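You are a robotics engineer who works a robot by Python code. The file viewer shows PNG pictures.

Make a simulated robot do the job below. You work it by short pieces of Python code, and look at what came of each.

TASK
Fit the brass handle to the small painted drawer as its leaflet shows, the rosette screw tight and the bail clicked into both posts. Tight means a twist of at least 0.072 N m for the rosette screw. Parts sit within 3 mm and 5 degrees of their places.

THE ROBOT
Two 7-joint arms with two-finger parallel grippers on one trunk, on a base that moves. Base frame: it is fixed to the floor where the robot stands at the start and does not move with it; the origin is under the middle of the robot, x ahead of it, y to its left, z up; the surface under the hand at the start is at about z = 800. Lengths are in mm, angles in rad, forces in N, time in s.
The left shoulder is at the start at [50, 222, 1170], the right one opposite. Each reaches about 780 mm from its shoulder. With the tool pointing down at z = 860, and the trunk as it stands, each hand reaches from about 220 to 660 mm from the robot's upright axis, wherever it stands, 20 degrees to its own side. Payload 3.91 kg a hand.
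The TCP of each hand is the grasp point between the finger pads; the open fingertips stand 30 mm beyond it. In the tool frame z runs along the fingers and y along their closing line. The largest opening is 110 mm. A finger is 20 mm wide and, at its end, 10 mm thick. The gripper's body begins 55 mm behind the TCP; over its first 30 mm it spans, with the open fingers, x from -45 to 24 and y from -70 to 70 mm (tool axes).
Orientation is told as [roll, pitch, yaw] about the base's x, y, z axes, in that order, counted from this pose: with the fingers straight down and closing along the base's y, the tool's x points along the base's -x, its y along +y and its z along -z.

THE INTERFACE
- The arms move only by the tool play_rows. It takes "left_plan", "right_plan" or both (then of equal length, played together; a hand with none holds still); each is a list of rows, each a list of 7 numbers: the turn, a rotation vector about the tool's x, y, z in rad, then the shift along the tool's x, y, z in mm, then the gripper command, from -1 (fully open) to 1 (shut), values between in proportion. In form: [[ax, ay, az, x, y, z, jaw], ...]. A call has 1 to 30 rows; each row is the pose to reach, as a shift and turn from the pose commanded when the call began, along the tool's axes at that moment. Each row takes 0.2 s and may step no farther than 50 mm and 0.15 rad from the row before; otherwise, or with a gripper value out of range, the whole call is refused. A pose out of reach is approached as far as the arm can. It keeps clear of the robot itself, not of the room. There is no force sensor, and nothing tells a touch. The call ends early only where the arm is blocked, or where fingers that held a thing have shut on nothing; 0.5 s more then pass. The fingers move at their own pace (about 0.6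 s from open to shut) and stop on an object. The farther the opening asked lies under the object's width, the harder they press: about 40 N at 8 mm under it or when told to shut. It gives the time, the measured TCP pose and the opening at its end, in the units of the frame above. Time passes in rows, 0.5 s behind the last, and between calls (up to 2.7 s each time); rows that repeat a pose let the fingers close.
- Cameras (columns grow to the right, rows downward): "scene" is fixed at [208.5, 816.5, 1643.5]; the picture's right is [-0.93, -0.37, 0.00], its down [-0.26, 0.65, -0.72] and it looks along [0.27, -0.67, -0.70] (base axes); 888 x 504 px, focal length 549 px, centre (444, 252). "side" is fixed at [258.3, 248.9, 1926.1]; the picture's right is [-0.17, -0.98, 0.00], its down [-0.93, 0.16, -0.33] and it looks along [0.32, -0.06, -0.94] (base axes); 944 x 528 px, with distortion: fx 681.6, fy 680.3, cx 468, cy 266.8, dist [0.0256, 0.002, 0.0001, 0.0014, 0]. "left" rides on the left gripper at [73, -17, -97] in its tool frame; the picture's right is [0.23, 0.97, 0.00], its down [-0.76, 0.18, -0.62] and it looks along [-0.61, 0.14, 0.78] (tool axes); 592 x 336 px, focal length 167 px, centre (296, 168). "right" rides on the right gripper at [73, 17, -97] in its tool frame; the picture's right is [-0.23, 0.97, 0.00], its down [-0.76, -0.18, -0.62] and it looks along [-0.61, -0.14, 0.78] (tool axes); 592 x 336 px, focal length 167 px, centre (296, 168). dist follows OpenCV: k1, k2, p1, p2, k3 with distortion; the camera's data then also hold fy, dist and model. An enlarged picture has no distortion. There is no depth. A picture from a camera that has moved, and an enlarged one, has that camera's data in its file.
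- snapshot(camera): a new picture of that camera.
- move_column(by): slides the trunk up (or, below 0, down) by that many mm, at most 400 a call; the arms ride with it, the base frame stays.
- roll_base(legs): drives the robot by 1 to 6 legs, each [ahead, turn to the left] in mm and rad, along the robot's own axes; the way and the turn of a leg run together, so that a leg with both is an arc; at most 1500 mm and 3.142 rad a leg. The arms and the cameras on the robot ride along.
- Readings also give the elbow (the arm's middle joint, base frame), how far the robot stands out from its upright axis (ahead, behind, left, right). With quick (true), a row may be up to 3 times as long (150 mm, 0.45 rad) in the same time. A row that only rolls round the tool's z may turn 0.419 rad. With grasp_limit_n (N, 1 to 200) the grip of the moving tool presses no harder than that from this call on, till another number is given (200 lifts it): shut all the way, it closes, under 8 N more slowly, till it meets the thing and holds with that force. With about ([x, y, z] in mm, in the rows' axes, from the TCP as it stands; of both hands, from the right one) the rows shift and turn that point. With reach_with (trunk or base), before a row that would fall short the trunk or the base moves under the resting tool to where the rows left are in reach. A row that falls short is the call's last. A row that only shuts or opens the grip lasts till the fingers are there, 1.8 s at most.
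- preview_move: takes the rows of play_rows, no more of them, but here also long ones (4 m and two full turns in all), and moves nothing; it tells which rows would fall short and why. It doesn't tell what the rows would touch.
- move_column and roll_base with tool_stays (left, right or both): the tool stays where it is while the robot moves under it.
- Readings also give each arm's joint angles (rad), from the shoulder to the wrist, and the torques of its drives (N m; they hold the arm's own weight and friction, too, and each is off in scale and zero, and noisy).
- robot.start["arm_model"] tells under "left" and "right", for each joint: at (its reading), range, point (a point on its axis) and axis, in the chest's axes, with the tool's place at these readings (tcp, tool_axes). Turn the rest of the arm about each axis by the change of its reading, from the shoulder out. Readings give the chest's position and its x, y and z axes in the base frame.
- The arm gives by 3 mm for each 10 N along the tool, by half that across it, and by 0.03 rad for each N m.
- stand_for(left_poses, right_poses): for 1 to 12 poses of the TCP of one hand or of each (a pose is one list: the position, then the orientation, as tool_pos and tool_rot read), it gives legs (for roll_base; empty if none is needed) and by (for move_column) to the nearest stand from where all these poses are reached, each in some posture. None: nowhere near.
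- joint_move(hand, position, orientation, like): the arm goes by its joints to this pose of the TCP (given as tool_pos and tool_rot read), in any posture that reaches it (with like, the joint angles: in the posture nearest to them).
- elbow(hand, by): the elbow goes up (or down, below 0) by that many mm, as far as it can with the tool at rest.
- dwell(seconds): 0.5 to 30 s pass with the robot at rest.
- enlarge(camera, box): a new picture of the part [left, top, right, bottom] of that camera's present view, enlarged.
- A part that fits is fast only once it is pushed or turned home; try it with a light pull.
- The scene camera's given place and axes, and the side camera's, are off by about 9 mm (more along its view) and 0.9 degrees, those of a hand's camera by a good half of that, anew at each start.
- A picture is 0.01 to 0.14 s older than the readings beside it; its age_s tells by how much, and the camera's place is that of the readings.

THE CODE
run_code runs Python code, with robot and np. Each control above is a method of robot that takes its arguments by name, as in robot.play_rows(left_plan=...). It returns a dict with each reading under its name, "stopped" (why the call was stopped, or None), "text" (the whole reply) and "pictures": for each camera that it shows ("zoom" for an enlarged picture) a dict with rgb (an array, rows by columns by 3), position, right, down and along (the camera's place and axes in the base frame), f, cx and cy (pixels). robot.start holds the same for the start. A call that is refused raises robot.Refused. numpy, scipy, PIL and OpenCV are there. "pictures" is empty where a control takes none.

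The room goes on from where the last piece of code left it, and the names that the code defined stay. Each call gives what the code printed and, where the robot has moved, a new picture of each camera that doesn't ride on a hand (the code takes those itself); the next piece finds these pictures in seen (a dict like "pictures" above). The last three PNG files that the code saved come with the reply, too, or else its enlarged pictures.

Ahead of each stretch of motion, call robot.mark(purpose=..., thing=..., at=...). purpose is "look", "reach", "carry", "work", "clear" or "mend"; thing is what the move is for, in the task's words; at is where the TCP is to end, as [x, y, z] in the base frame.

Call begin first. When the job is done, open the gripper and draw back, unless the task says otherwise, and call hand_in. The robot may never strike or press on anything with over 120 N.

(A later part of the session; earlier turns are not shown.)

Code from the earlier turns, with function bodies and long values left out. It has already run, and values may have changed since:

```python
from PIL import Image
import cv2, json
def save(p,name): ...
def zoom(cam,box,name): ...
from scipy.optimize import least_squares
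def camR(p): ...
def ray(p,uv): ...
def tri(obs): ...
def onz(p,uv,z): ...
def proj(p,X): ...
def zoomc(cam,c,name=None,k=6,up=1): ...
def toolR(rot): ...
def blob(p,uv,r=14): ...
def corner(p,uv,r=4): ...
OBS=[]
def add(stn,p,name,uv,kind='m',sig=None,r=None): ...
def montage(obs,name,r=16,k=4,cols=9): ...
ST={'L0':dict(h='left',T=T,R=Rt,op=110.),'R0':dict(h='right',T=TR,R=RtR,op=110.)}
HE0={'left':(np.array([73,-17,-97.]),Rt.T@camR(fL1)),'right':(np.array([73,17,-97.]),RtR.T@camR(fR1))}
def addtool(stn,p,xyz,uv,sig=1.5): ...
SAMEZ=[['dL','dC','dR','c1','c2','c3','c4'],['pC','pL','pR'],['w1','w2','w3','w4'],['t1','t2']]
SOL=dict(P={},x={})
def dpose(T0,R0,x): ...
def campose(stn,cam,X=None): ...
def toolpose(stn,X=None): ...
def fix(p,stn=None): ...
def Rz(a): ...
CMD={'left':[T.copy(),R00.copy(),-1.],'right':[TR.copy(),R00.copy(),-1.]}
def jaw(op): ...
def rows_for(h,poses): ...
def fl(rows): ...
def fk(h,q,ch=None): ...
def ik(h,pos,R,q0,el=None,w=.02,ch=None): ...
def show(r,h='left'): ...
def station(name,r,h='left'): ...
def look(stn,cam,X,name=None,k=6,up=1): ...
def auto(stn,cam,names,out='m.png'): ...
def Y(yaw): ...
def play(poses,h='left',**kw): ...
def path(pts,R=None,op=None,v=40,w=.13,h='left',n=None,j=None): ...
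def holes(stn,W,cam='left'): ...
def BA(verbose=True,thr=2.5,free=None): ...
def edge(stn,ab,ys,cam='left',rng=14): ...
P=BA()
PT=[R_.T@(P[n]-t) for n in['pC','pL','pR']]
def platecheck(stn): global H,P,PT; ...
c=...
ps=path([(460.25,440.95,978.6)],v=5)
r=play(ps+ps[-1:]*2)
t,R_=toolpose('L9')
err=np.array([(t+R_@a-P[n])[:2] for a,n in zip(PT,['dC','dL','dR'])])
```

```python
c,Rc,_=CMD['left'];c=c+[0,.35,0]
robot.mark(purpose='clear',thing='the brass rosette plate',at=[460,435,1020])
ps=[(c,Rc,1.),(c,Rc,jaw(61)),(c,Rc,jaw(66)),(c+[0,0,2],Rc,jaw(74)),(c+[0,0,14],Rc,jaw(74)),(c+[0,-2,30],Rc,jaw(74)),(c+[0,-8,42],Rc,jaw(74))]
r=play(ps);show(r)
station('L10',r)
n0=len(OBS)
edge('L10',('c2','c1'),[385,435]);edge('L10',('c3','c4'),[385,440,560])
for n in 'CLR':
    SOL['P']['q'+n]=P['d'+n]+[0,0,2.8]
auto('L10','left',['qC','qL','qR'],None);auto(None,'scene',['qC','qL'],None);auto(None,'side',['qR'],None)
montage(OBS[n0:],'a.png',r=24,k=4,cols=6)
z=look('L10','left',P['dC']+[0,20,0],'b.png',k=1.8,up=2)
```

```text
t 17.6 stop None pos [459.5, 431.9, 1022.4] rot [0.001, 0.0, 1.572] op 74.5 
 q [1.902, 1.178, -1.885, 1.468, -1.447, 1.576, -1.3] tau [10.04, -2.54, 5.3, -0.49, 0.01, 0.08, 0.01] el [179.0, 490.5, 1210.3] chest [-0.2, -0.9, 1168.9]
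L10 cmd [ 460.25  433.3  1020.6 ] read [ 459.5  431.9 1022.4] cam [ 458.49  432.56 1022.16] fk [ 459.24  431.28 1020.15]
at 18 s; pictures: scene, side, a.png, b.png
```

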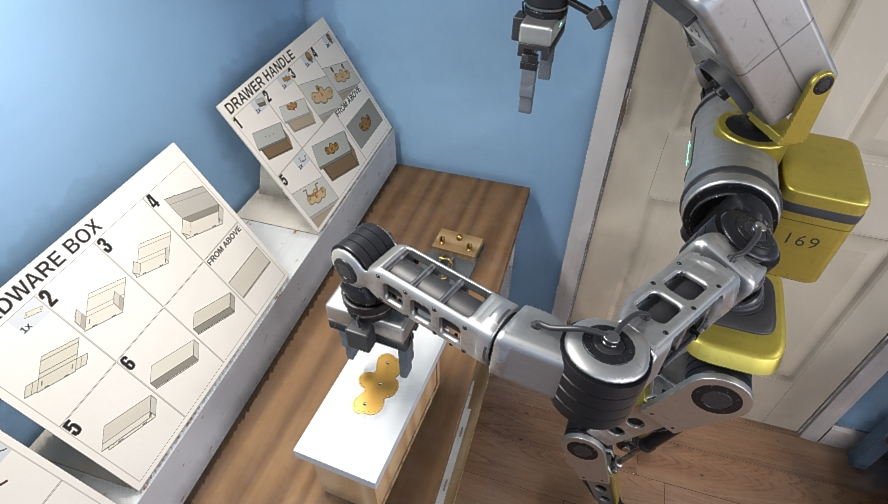

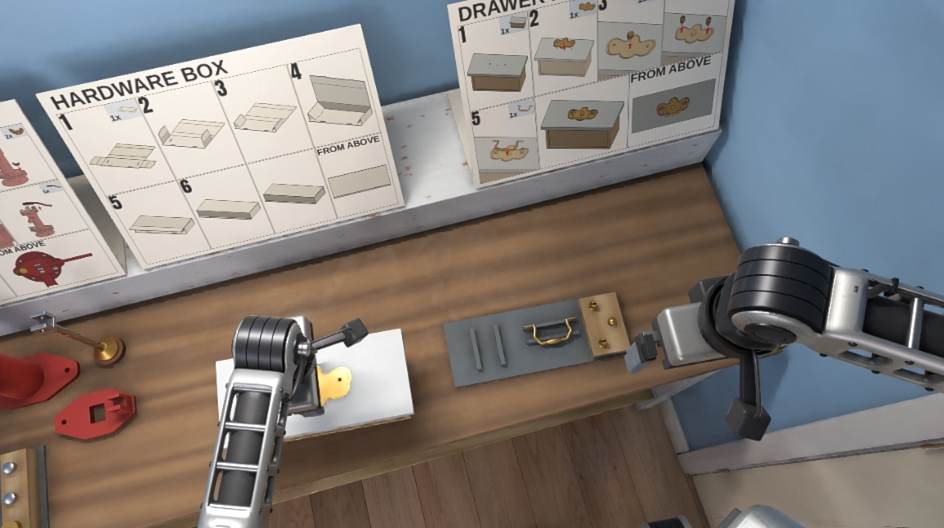

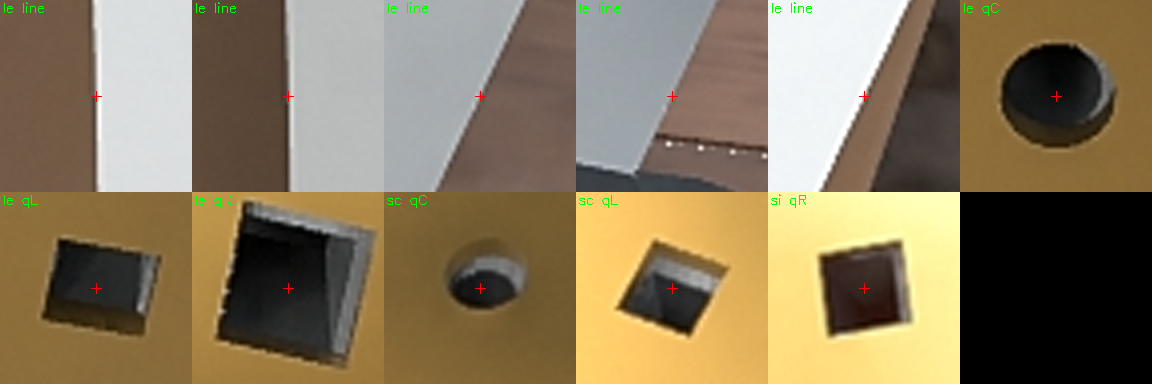

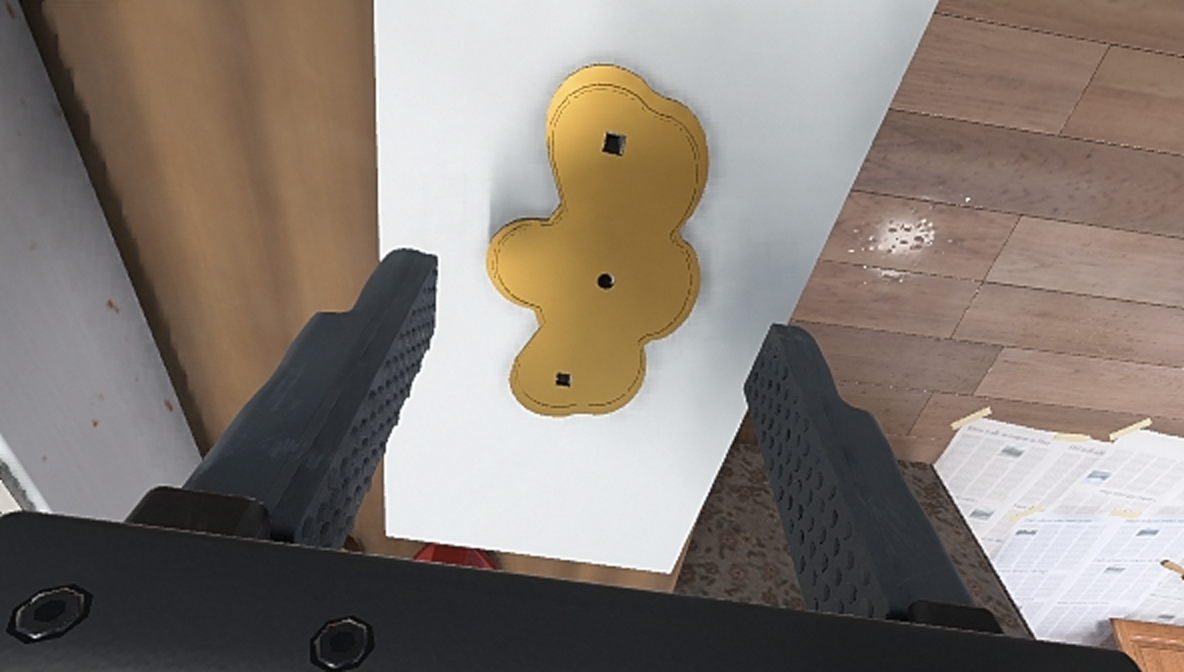

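```python
for o,d in zip(OBS[-6:],[(.5,0),(1.25,-.25),(1.9,-.9),(1.6,-3.75),(.2,0),(.4,.1)]): o['uv']=o['uv']+d
auto('L10','left',['c1','c4'],None)
o=OBS[-6];add('L10',o['p'],'dR',o['uv']-[1.9,-.9]+np.array([357-288,241-288])/4,sig=.7);OBS[-1]['off']=np.array([-2.2,-2.2,0])
SAMEZ.append(['qC','qL','qR'])
P=BA()
for n in 'CLR': print(P['d'+n],P['q'+n]-P['d'+n])
print([P[n] for n in('w1','w2','w3','w4','t1')]);print(SOL['x']['left'])
station('R1',r,'right')
zs=look(None,'scene',(503,-12,830),'a.png',k=12)
zd=look(None,'side',(503,-12,830),'b.png',k=9)
zr=look('R1','right',(503,-12,830),'c.png',k=8,up=2)
```

```text
rms 0.5000886693631871
[456.75 441.78 947.75] [-0.08 -0.69  2.13]
[462.61 479.58 947.75] [-0.05 -0.65  2.11]
[462.87 404.03 947.75] [-0.15 -0.7   2.12]
[array([553.01,  13.52, 821.86]), array([453.44,  12.63, 821.87]), array([453.93, -49.77, 821.87]), array([553.58, -49.22, 821.86]), array([554.83, 244.1 , 805.45])]
[-2.41  3.22  9.04 -7.07 -3.52  3.83]
R1 cmd [ 370.    0. 1250.] read [ 369.     0.2 1249.3] cam [ 370.71    2.26 1250.4 ] fk [ 369.48   -0.88 1248.99]
at 18 s; pictures: a.png, b.png, c.png
```

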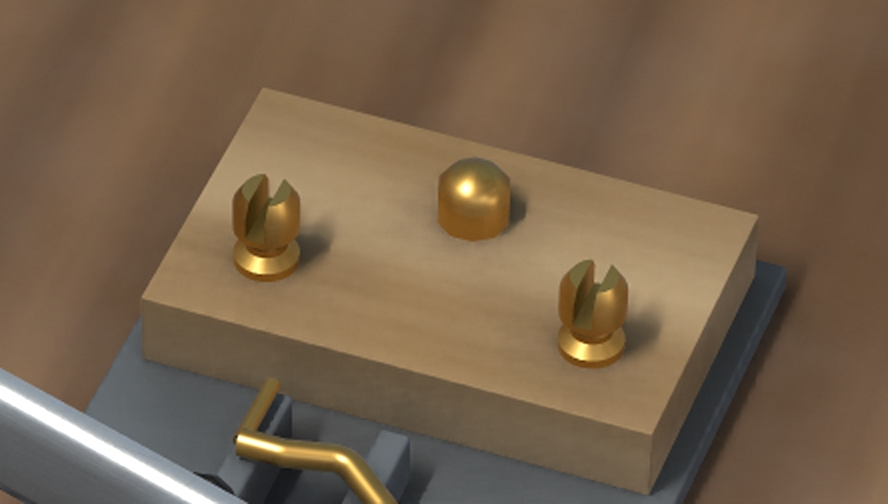

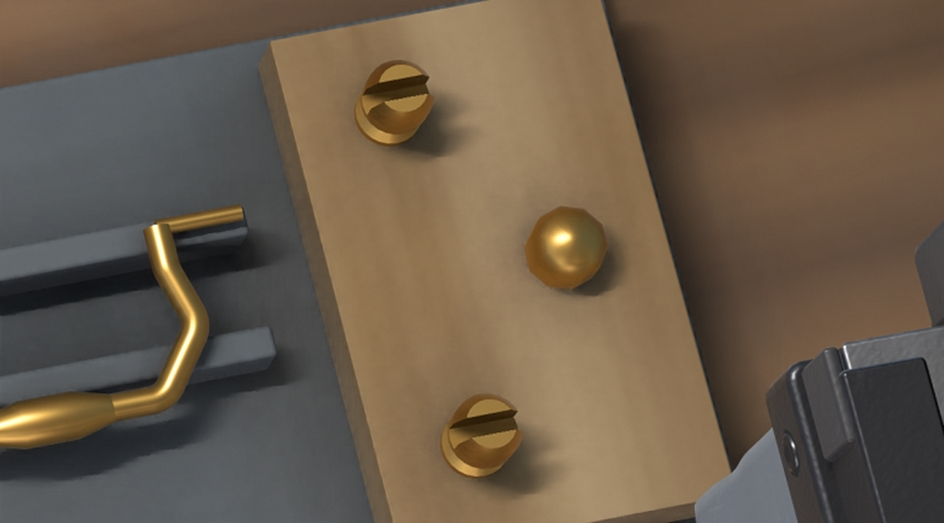

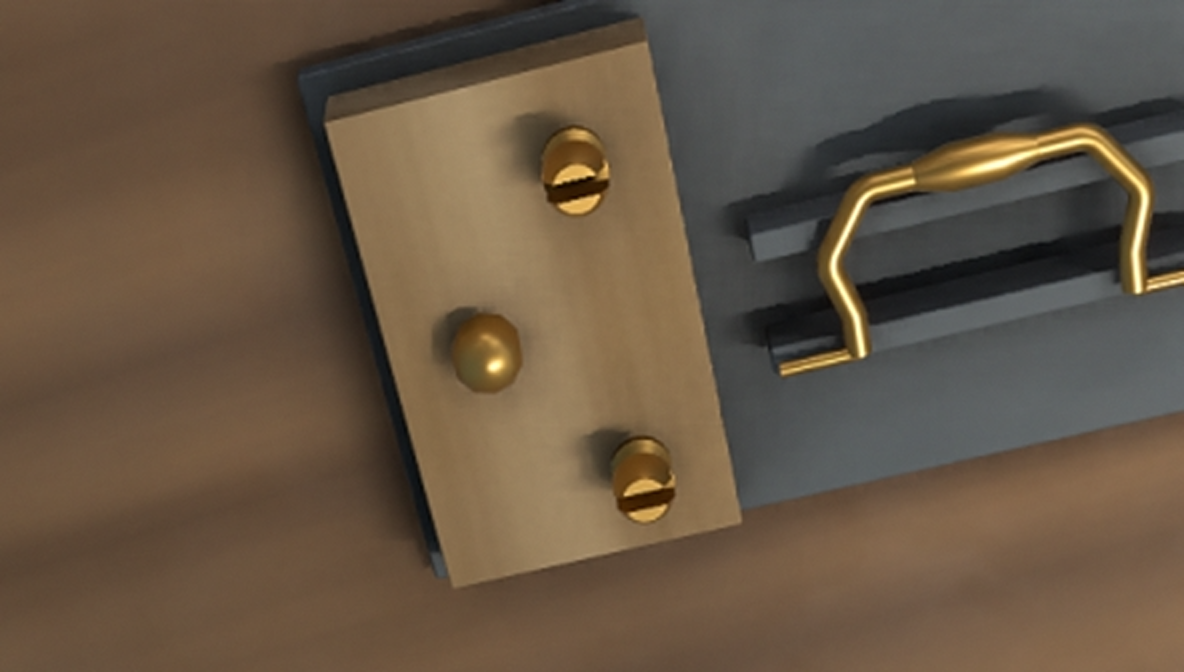

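```python
for n,uv in dict(w1=(742,522),w2=(647,42),w3=(325,123),w4=(453,588)).items(): add('R1',zr,n,np.array(uv)/2,sig=1.)
for n,uv in dict(w1=(142,297),w2=(652,435),w3=(759,215),w4=(264,87)).items(): add(None,zs,n,uv,sig=1.2)
add(None,zd,'w1',(272,41),sig=1.2)
P=BA();print([P[n] for n in('w1','w2','w3','w4')]);zb=P['w1'][2]
def ring(p,c,rad,im,up=1,n=48,col=(0,255,0),ph=0,R=np.eye(3)):
    q=fix(p);pts=np.array([proj(q,np.array(c)+R@[rad*np.cos(a+ph),rad*np.sin(a+ph),0]) for a in np.arange(n)*2*np.pi/n])
    cv2.polylines(im,[np.round((pts*up-.5)*16).astype(np.int32)],True,col,1,cv2.LINE_AA,4)
def crop(p,X,half,size=380):
    q=fix(p);uv=proj(q,X);ppm=p['f']/((np.array(X)-q['position'])@q['along']);k=size/(2*half*ppm)
    M=np.array([[k,0,size/2-.5-(uv[0]-.5)*k],[0,k,size/2-.5-(uv[1]-.5)*k]])
    o=dict(p);o['rgb']=cv2.warpAffine(p['rgb'],M,(size,size),flags=cv2.INTER_CUBIC);o['f']=p['f']*k;o['cx']=(p['cx']-uv[0])*k+size/2;o['cy']=(p['cy']-uv[1])*k+size/2;return o
S=tri([(fix(zs),(474,218)),(fix(zd),(564,251)),(fix(zr),(487/2,345/2))]);print('screw base',S)
PF=tri([(fix(zs),(267,260)),(fix(zd),(388,113)),(fix(zr),(642/2,464/2))]);print('far',PF)
PN=tri([(fix(zs),(592,347)),(fix(zd),(476,444)),(fix(zr),(574/2,158/2))]);print('near',PN)
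S=S[0];PF=PF[0];PN=PN[0]
rows=[]
for X,rad,hs,n in((S,7.3,(0,8),10),(PF,6.4,(0,20),40),(PN,6.4,(0,20),40)):
    ims=[]
    for p in(zs,zd,zr):
        o=crop(p,X+[0,0,8],16,300);im=o['rgb'].copy()
        for h in hs: ring(o,X+[0,0,h],rad if h<15 else 4.5,im,n=n)
        ims.append(im)
    rows.append(np.hstack(ims))
Image.fromarray(np.vstack(rows)).save('a.png')
ps=path([(472,330,1035),(490,180,1010),(501,20,925),(S[0],S[1],875)],R=Y(3.77),op=32,v=45,w=.145);print(len(ps))
print(robot.preview_move(left_plan=fl(rows_for('left',ps+[((S[0],S[1],852),Y(3.77),0)])))['text'])
```

```text
rms 0.5089061022967317
[array([552.98,  13.2 , 821.72]), array([453.56,  12.35, 821.72]), array([454.23, -50.15, 821.73]), array([553.66, -49.19, 821.72])]
screw base (array([503.93, -30.45, 821.08]), array([0.15, 0.47, 0.37]))
far (array([535.41,  -4.81, 821.64]), array([0.13, 0.28, 0.21]))
near (array([471.65,  -5.82, 821.22]), array([0.16, 0.36, 0.27]))
20
every row is in reach
at 18 s; pictures: scene, side, a.png
```

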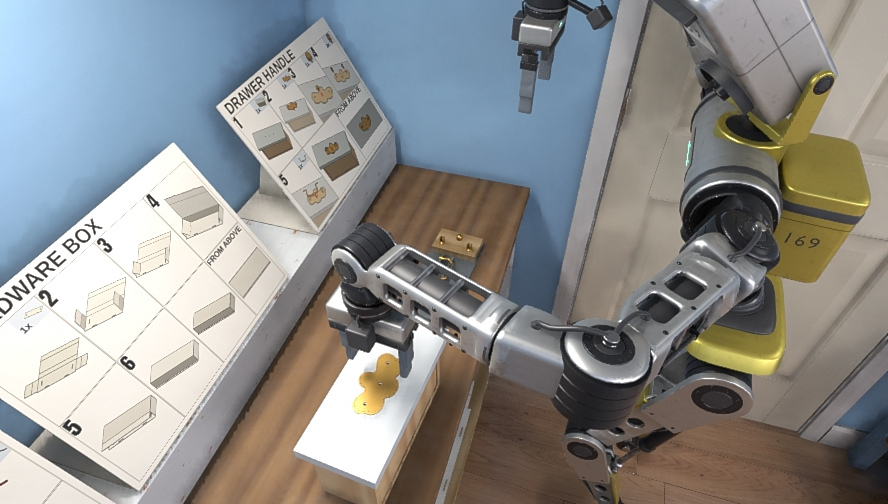

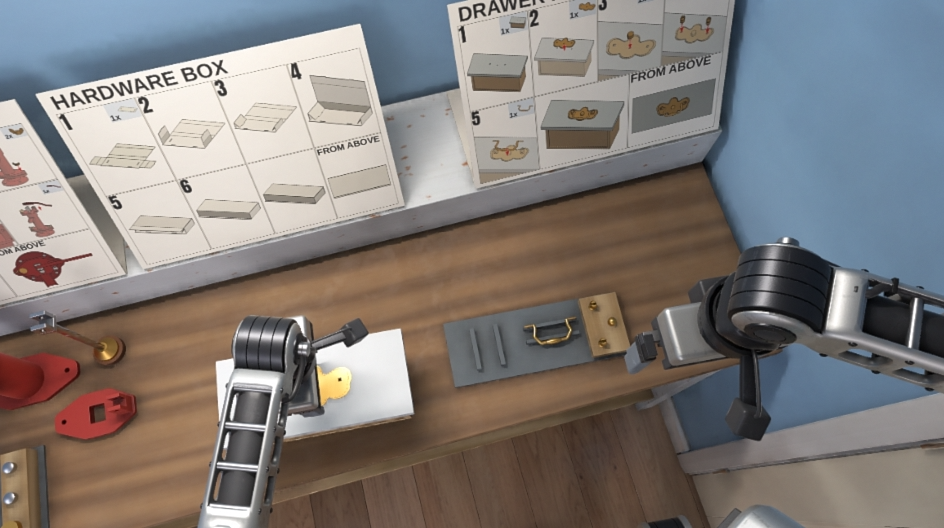

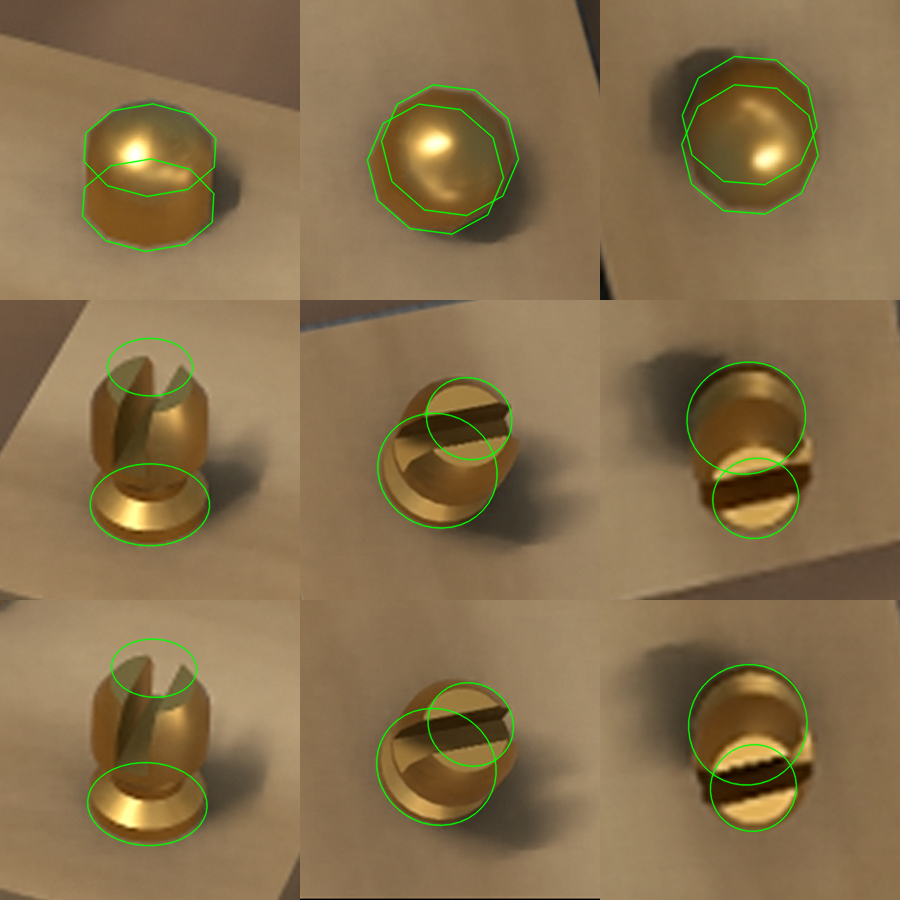

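```python
robot.mark(purpose='reach',thing='the rosette screw',at=[504,-30.5,853.5])
ps=path([(472,330,1035),(490,180,1010),(501,15,930),(S[0],S[1]+3,890),(S[0],S[1],868)],R=Y(3.78),op=30,v=45,w=.145)
r=play(ps);show(r)
station('L11',r)
za=look('L11','left',S+[0,0,5],'a.png',k=2,up=2)
zb_=look('L11','left',S+[0,0,8],'b.png',k=4,up=2)
zr=look('R1','right',S+[0,0,5],'c.png',k=8,up=2)
```

```text
t 22.1 stop None pos [505.3, -33.4, 866.3] rot [0.001, 0.004, -2.5] op 30.6 
 q [1.545, -0.051, -1.984, 1.004, -1.367, 1.211, 1.663] tau [14.76, 0.83, 3.71, -0.91, -0.15, -0.09, 0.06] el [349.6, 186.2, 1154.9] chest [-0.3, -0.9, 1169.4]
L11 cmd [503.93 -30.45 868.  ] read [505.3 -33.4 866.3] cam [503.91 -32.28 868.22] fk [504.43 -33.13 866.38]
at 22 s; pictures: scene, side, a.png, b.png, c.png
```

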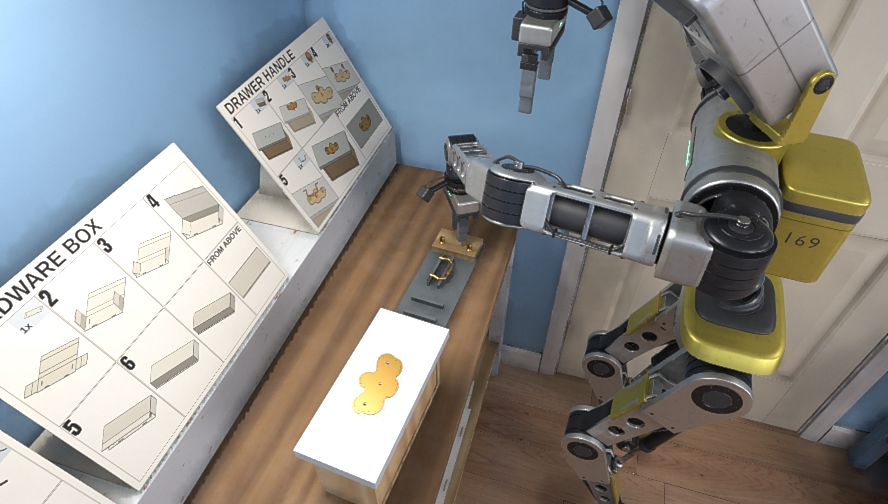

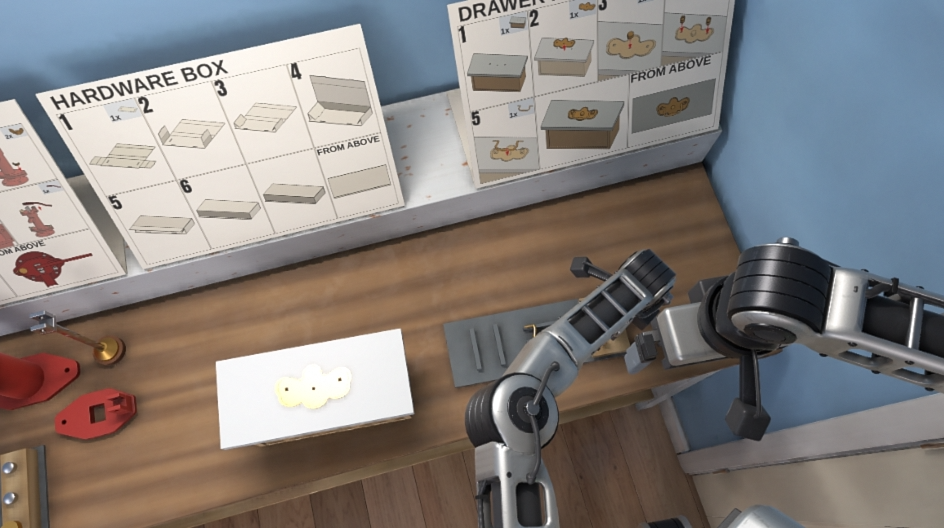

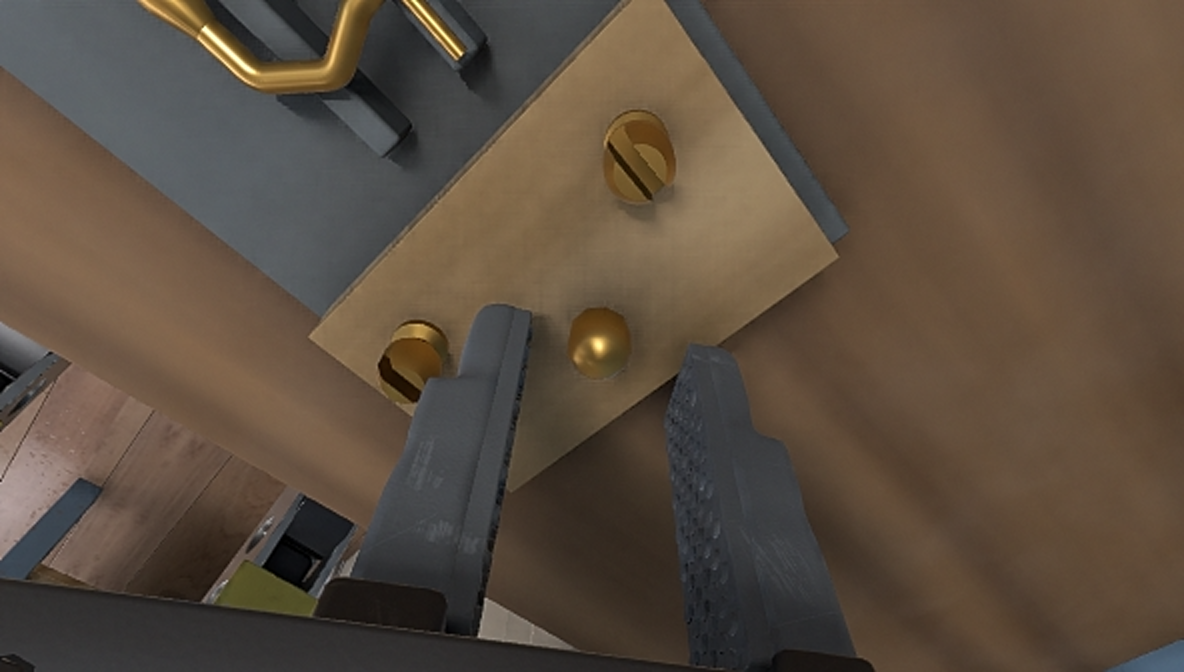

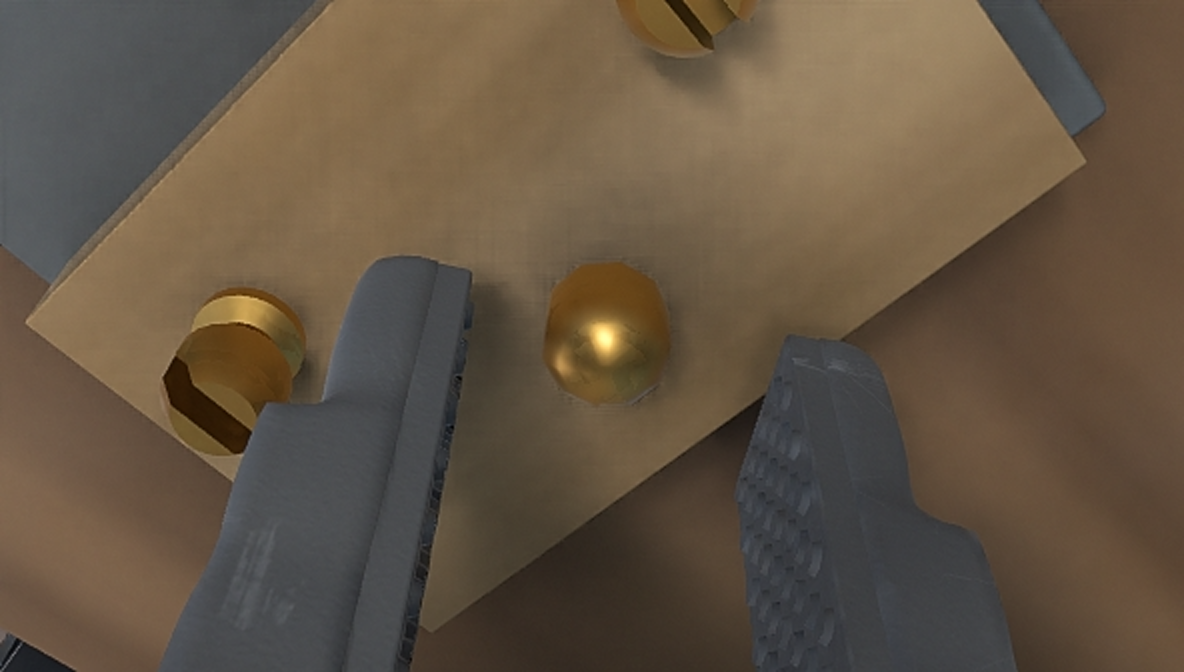

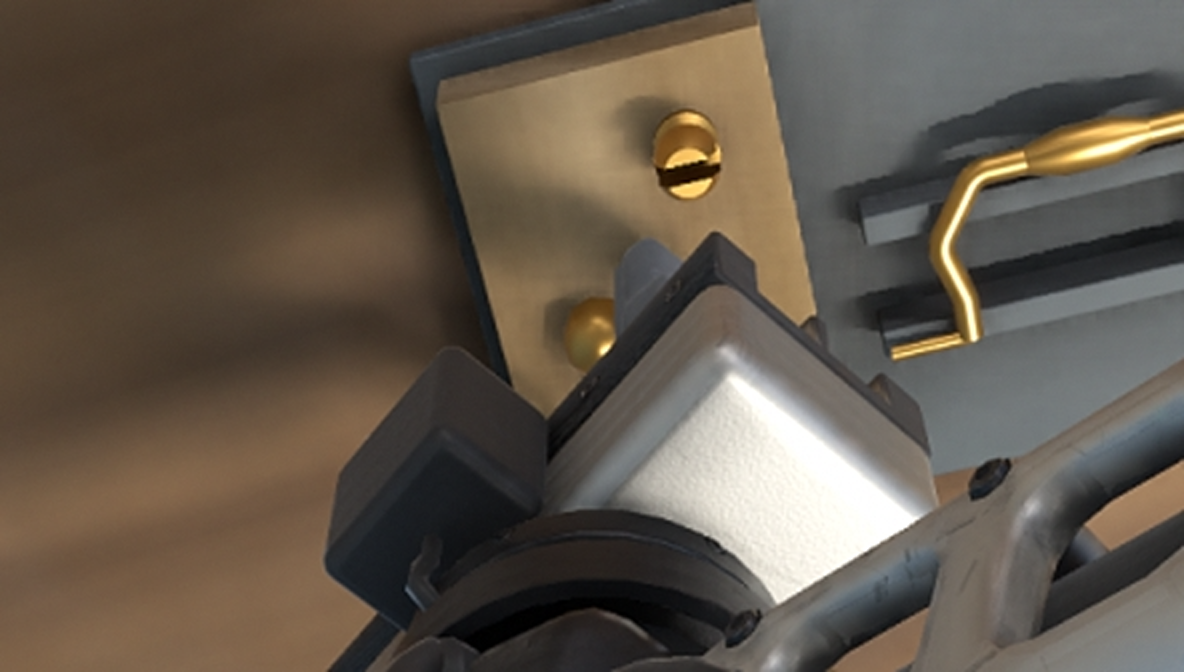

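```python
for n,uv in dict(w2=(25,321),w3=(432,633),w4=(1087,161)).items(): add('L11',zb_,n,np.array(uv)/2,sig=.8)
for xyz,uv in[((10,-15.3,30),(473,269)),((10,15.3,30),(788,334)),((-10,15.3,30),(735,492))]: addtool('L11',zb_,xyz,np.array(uv)/2,1.5)
P=BA();t,R_=toolpose('L11');print(t,[P[n] for n in('w1','w2','w3','w4')],SOL['x']['left'])
zb=P['w1'][2]
vs=np.array([onz(fix(zb_),np.array(uv)/2,zb) for uv in[(583,264),(622,262),(653,282),(555,290)]]);print(vs)
f=least_squares(lambda c:np.linalg.norm(vs[:,:2]-c,axis=1)-7.0,S[:2]);S=np.r_[f.x,zb];print(S,R_.T@(S-t))
pz=look('L11','left',S+[0,0,4]);ims=[]
for p in(pz,zs,zd):
    o=crop(p,S+[0,0,4],12,400);im=o['rgb'].copy()
    for h in(0,7.5): ring(o,S+[0,0,h],7,im,n=10,ph=.01)
    ims.append(im)
Image.fromarray(np.hstack(ims)).save('a.png')
pPF=look('L11','left',PF+[0,0,9],'b.png',up=2);pPN=look('L11','left',PN+[0,0,9],'c.png',up=2)
```

```text
rms 0.5454110711456289
[504.6  -30.85 867.15] [array([553.15,  12.46, 820.95]), array([453.66,  11.5 , 820.94]), array([454.31, -51.09, 820.95]), array([553.73, -50.  , 820.95])] [-2.34  3.19  8.99 -6.84 -3.21  3.8 ]
[[505.95 -24.32 820.95]
 [509.35 -26.93 820.95]
 [510.37 -30.98 820.95]
 [501.5  -24.62 820.95]]
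[503.58 -31.08 820.95] [-1.13 -0.46 46.2 ]
at 22 s; pictures: a.png, b.png, c.png
```

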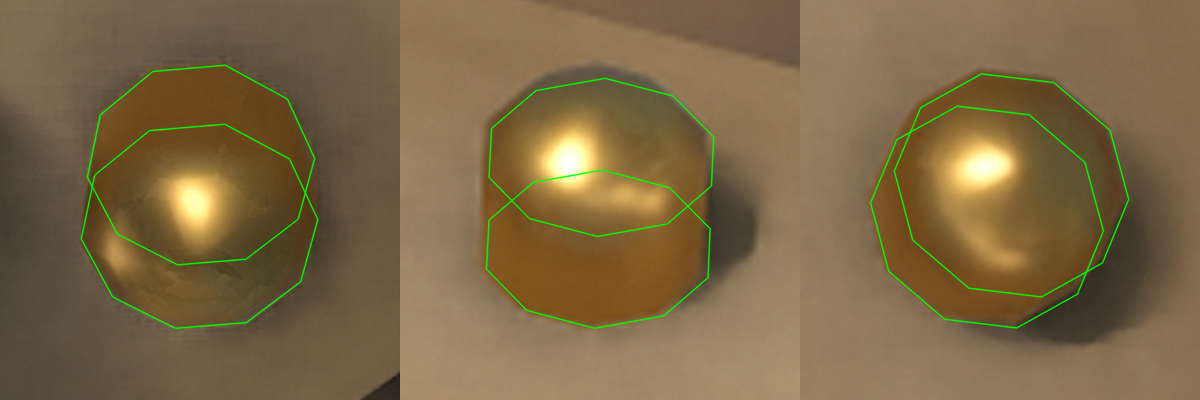

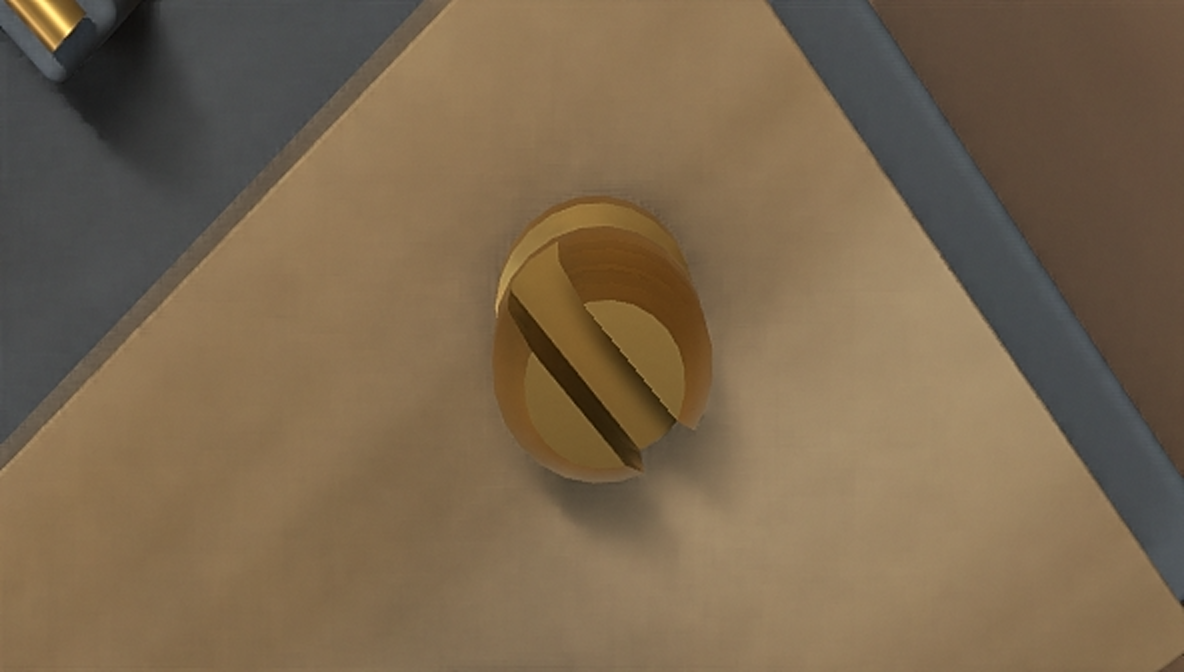

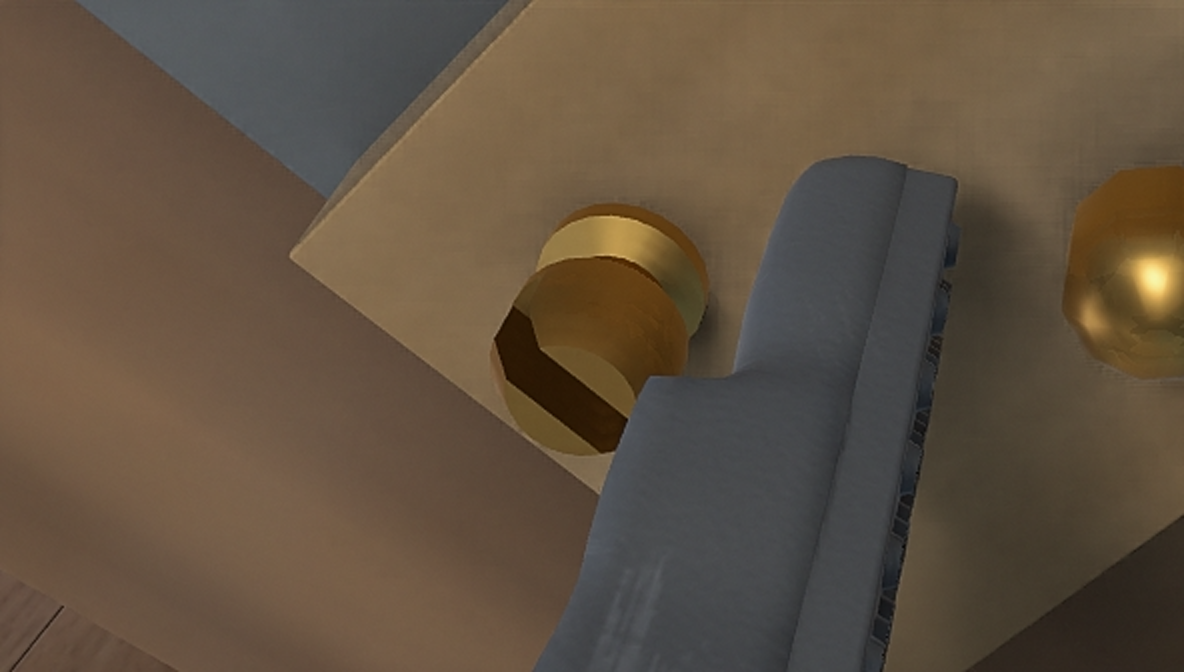

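```python
# the pads' bumps stand ~0.3 mm proud of the visible pad corners
for o in OBS:
    if o['n']=='tool': o['xyz'][1]+=.3*np.sign(o['xyz'][1])
P=BA();t,R_=toolpose('L11');print(t,P['dC'],np.linalg.norm(P['dL']-P['dR']),P['w1'],P['t1'],SOL['x']['left'])
zb=P['w1'][2]
vs=np.array([onz(fix(zb_),np.array(uv)/2,zb) for uv in[(583,264),(622,262),(653,282),(555,290)]])
f=least_squares(lambda c:np.linalg.norm(vs[:,:2]-c,axis=1)-7.0,S[:2]);S=np.r_[f.x,zb];print(S,R_.T@(S-t))
tg=S+(ST['L11']['T']-t)*.7+[0,0,32.2];print(tg)
ps=path([tg],op=22,v=6);r=play(ps);show(r)
station('L12',r)
auto('L12','left',['w2','w4'])
pz=look('L12','left',S+[0,0,4],'a.png',up=2)
```

```text
rms 0.4849029444758844
[504.54 -31.37 867.1 ] [456.82 441.6  948.05] 75.68389477333726 [553.24  12.11 821.24] [555.03 243.61 805.44] [-2.07  3.11  8.48 -6.95 -3.14  3.81]
[503.64 -31.43 821.24] [-0.93 -0.52 45.85]
[503.63 -32.56 853.25]
t 23.4 stop None pos [503.3, -32.0, 852.2] rot [0.001, 0.004, -2.5] op 21.3 
 q [1.515, -0.063, -1.997, 0.981, -1.379, 1.192, 1.66] tau [14.29, 0.49, 3.99, -0.76, -0.03, 0.02, 0.02] el [344.2, 183.6, 1148.0] chest [-0.3, -0.9, 1169.4]
L12 cmd [503.63 -32.56 853.25] read [503.3 -32.  852.2] cam [504.4  -33.88 853.93] fk [503.18 -33.48 851.34]
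at 23 s; pictures: scene, side, m.png, a.png
```

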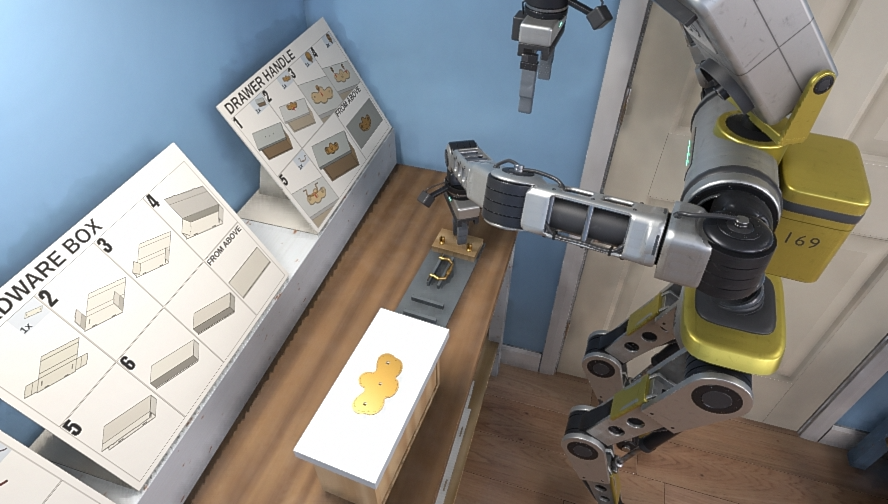

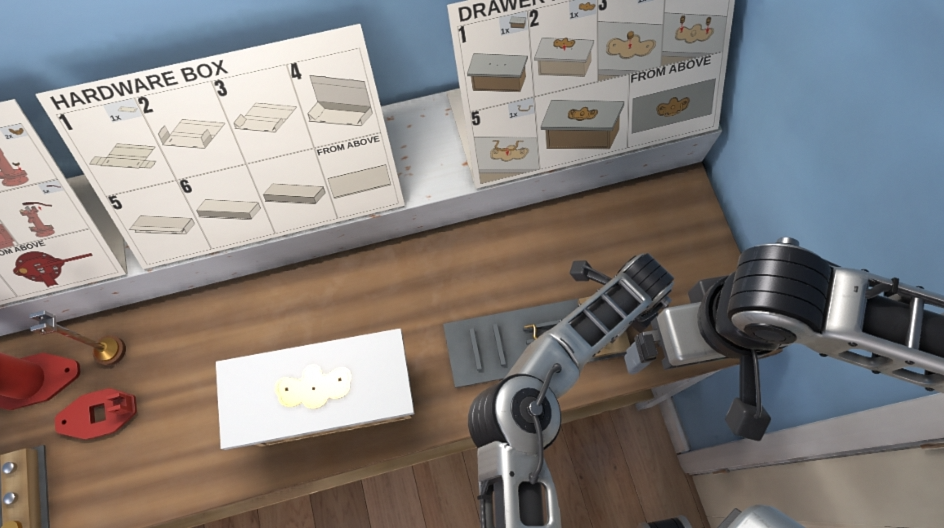

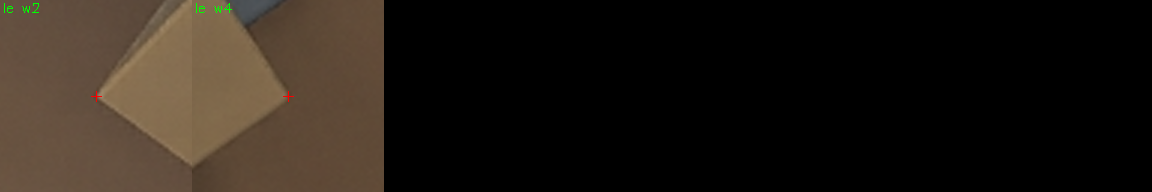

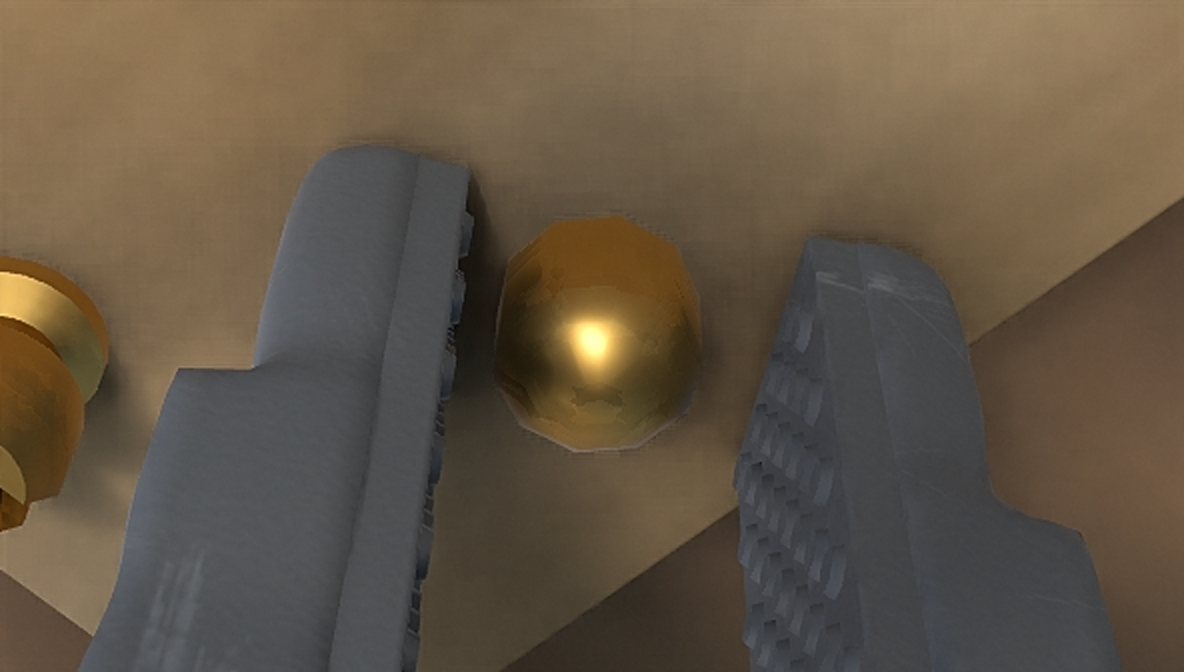

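```python
for i,(a,b) in enumerate(zip([(583,264),(622,262),(653,282),(555,290)],[(557,218),(620,214),(673,243),(511,258)])):
    add('L11',zb_,'s%d'%i,np.array(a)/2,sig=1.);add('L12',pz,'s%d'%i,np.array(b)/2,sig=1.)
SAMEZ[2]+=['s0','s1','s2','s3']
P=BA();t,R_=toolpose('L12');zb=P['w1'][2]
vs=np.array([P['s%d'%i] for i in range(4)])
f=least_squares(lambda c:np.linalg.norm(vs[:,:2]-c,axis=1)-7.0,S[:2]);S=np.r_[f.x,zb];print(t,S,R_.T@(S-t))
def tfix(p):
    a,b=dpose(*HE0[p['cam']],SOL['x'][p['cam']]);q=dict(p);q.update(position=a,right=b[:,0],down=b[:,1],along=b[:,2]);return q
for uv in[(470,167),(808,236),(735,462)]: print(onz(tfix(pz),np.array(uv)/2,30))
o=crop(pz,S+[0,0,4],12,600);im=o['rgb'].copy()
for h in(0,7.7): ring(o,S+[0,0,h],7,im,n=10,ph=.01)
Image.fromarray(im).save('a.png')
```

```text
rms 0.5245025478077
 out None side w2 [3.98 0.26]
[503.7  -32.8  852.67] [503.63 -31.42 821.11] [ 0.64 -1.17 31.56]
[  9.85 -11.42  30.  ]
[ 9.77 11.4  30.  ]
[-9.13 11.18 30.  ]
at 23 s; pictures: a.png
```

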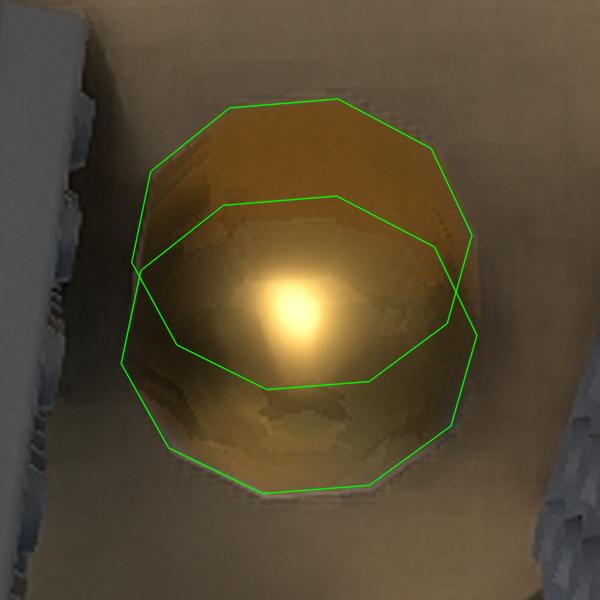

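```python
c,Rc,j=CMD['left'];c=c+[-.05,1.25,.9]
r=play([(c,Rc,j),(c,Rc,1.)],grasp_limit_n=25);show(r)
station('L13',r)
auto('L13','left',['w2','w4'],None)
pz=look('L13','left',S+[0,0,4],'a.png',up=2)
P=BA();t,R_=toolpose('L13');print(t,R_.T@(S-t))
```

```text
t 24.9 stop None pos [504.8, -30.7, 854.2] rot [0.001, 0.004, -2.5] op 12.7 
 q [1.518, -0.058, -1.995, 0.984, -1.377, 1.194, 1.66] tau [14.24, 0.12, 3.79, -1.03, -0.09, -0.03, 0.02] el [343.0, 187.5, 1146.9] chest [-0.3, -0.9, 1169.4]
L13 cmd [503.58 -31.31 854.15] read [504.8 -30.7 854.2] cam [504.68 -32.72 856.31] fk [503.93 -32.03 852.9 ]
rms 0.49800067721760094
 out None side w2 [3.93 0.23]
[504.37 -31.45 854.29] [-0.71 -0.48 33.18]
at 25 s; pictures: scene, side, a.png
```

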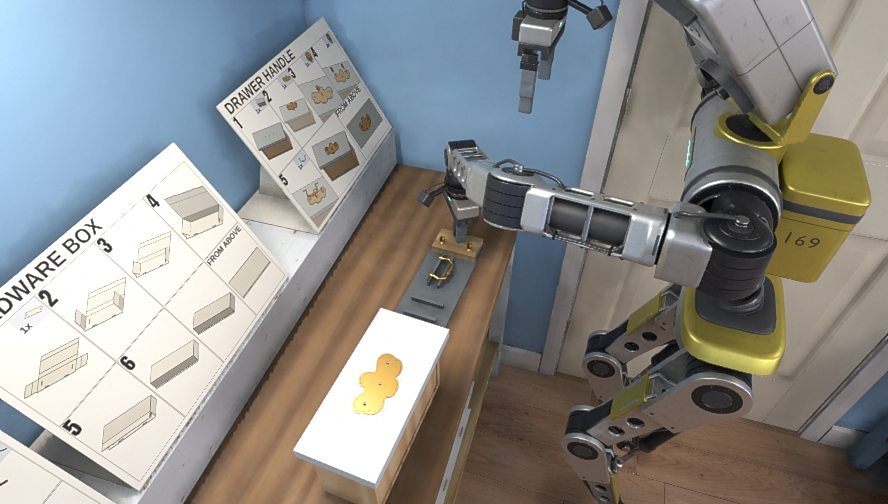

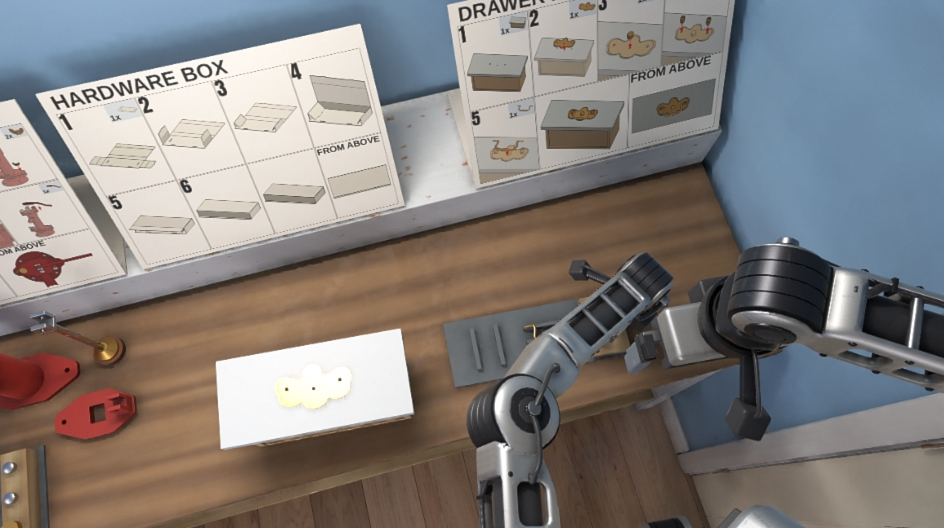

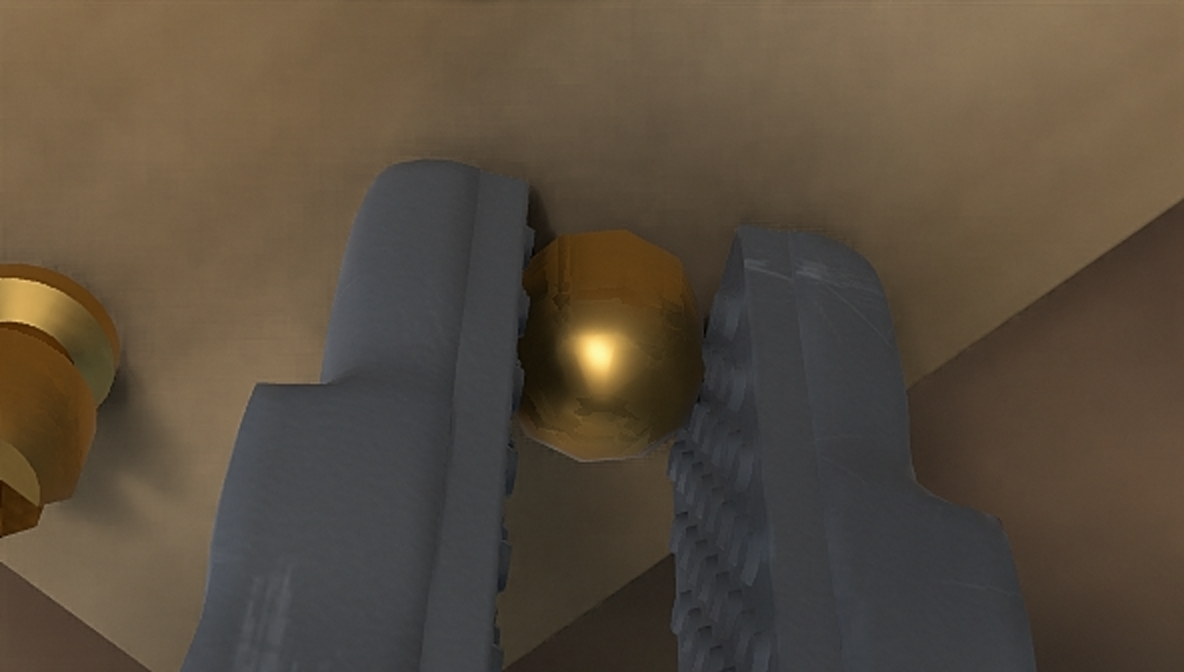

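```python
pz13=pz
print([onz(tfix(pz),np.array(uv)/2,33.2) for uv in[(563,235),(627,229),(681,260)]])
robot.mark(purpose='carry',thing='the rosette screw',at=[456.8,441.5,995])
c,Rc,j=CMD['left']
lift=[(c+[0,0,h],Rc,j) for h in(3,9,18,32)]
keep=CMD['left'];CMD['left']=list(lift[-1])
ps=lift+path([(502,-10,945),(492,170,1030),(472,340,1048),(458,432,1028),(456.8,441.5,1006)],R=Y(5.75),v=45,w=.145)
CMD['left']=keep;print(len(ps),robot.preview_move(left_plan=fl(rows_for('left',ps)))['text'])
r=play(ps);show(r)
station('L14',r);t,R_=toolpose('L14')
za=look('L14','left',t+R_@[0,0,40],'a.png',k=2,up=2)
pz=look('L14','left',t+R_@[0,0,40],'b.png',up=2)
zs=look(None,'scene',t+R_@[0,0,42],'c.png',k=10)
```

```text
[array([ 4.67, -3.92, 33.2 ]), array([ 6.08,  0.27, 33.2 ]), array([ 4.54,  4.44, 33.2 ])]
22 every row is in reach
t 29.8 stop None pos [456.6, 442.2, 1005.6] rot [-0.001, 0.005, -0.534] op 12.7 
 q [2.073, 1.159, -2.176, 1.457, -1.36, 1.461, 2.834] tau [10.3, -3.5, 5.12, -0.69, -0.12, -0.01, 0.02] el [175.9, 487.3, 1223.9] chest [-0.4, -0.9, 1169.2]
L14 cmd [ 456.8  441.5 1006. ] read [ 456.6  442.2 1005.6] cam [ 456.98  441.72 1007.12] fk [ 455.8   442.2  1005.41]
at 30 s; pictures: scene, side, a.png, b.png, c.png
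```

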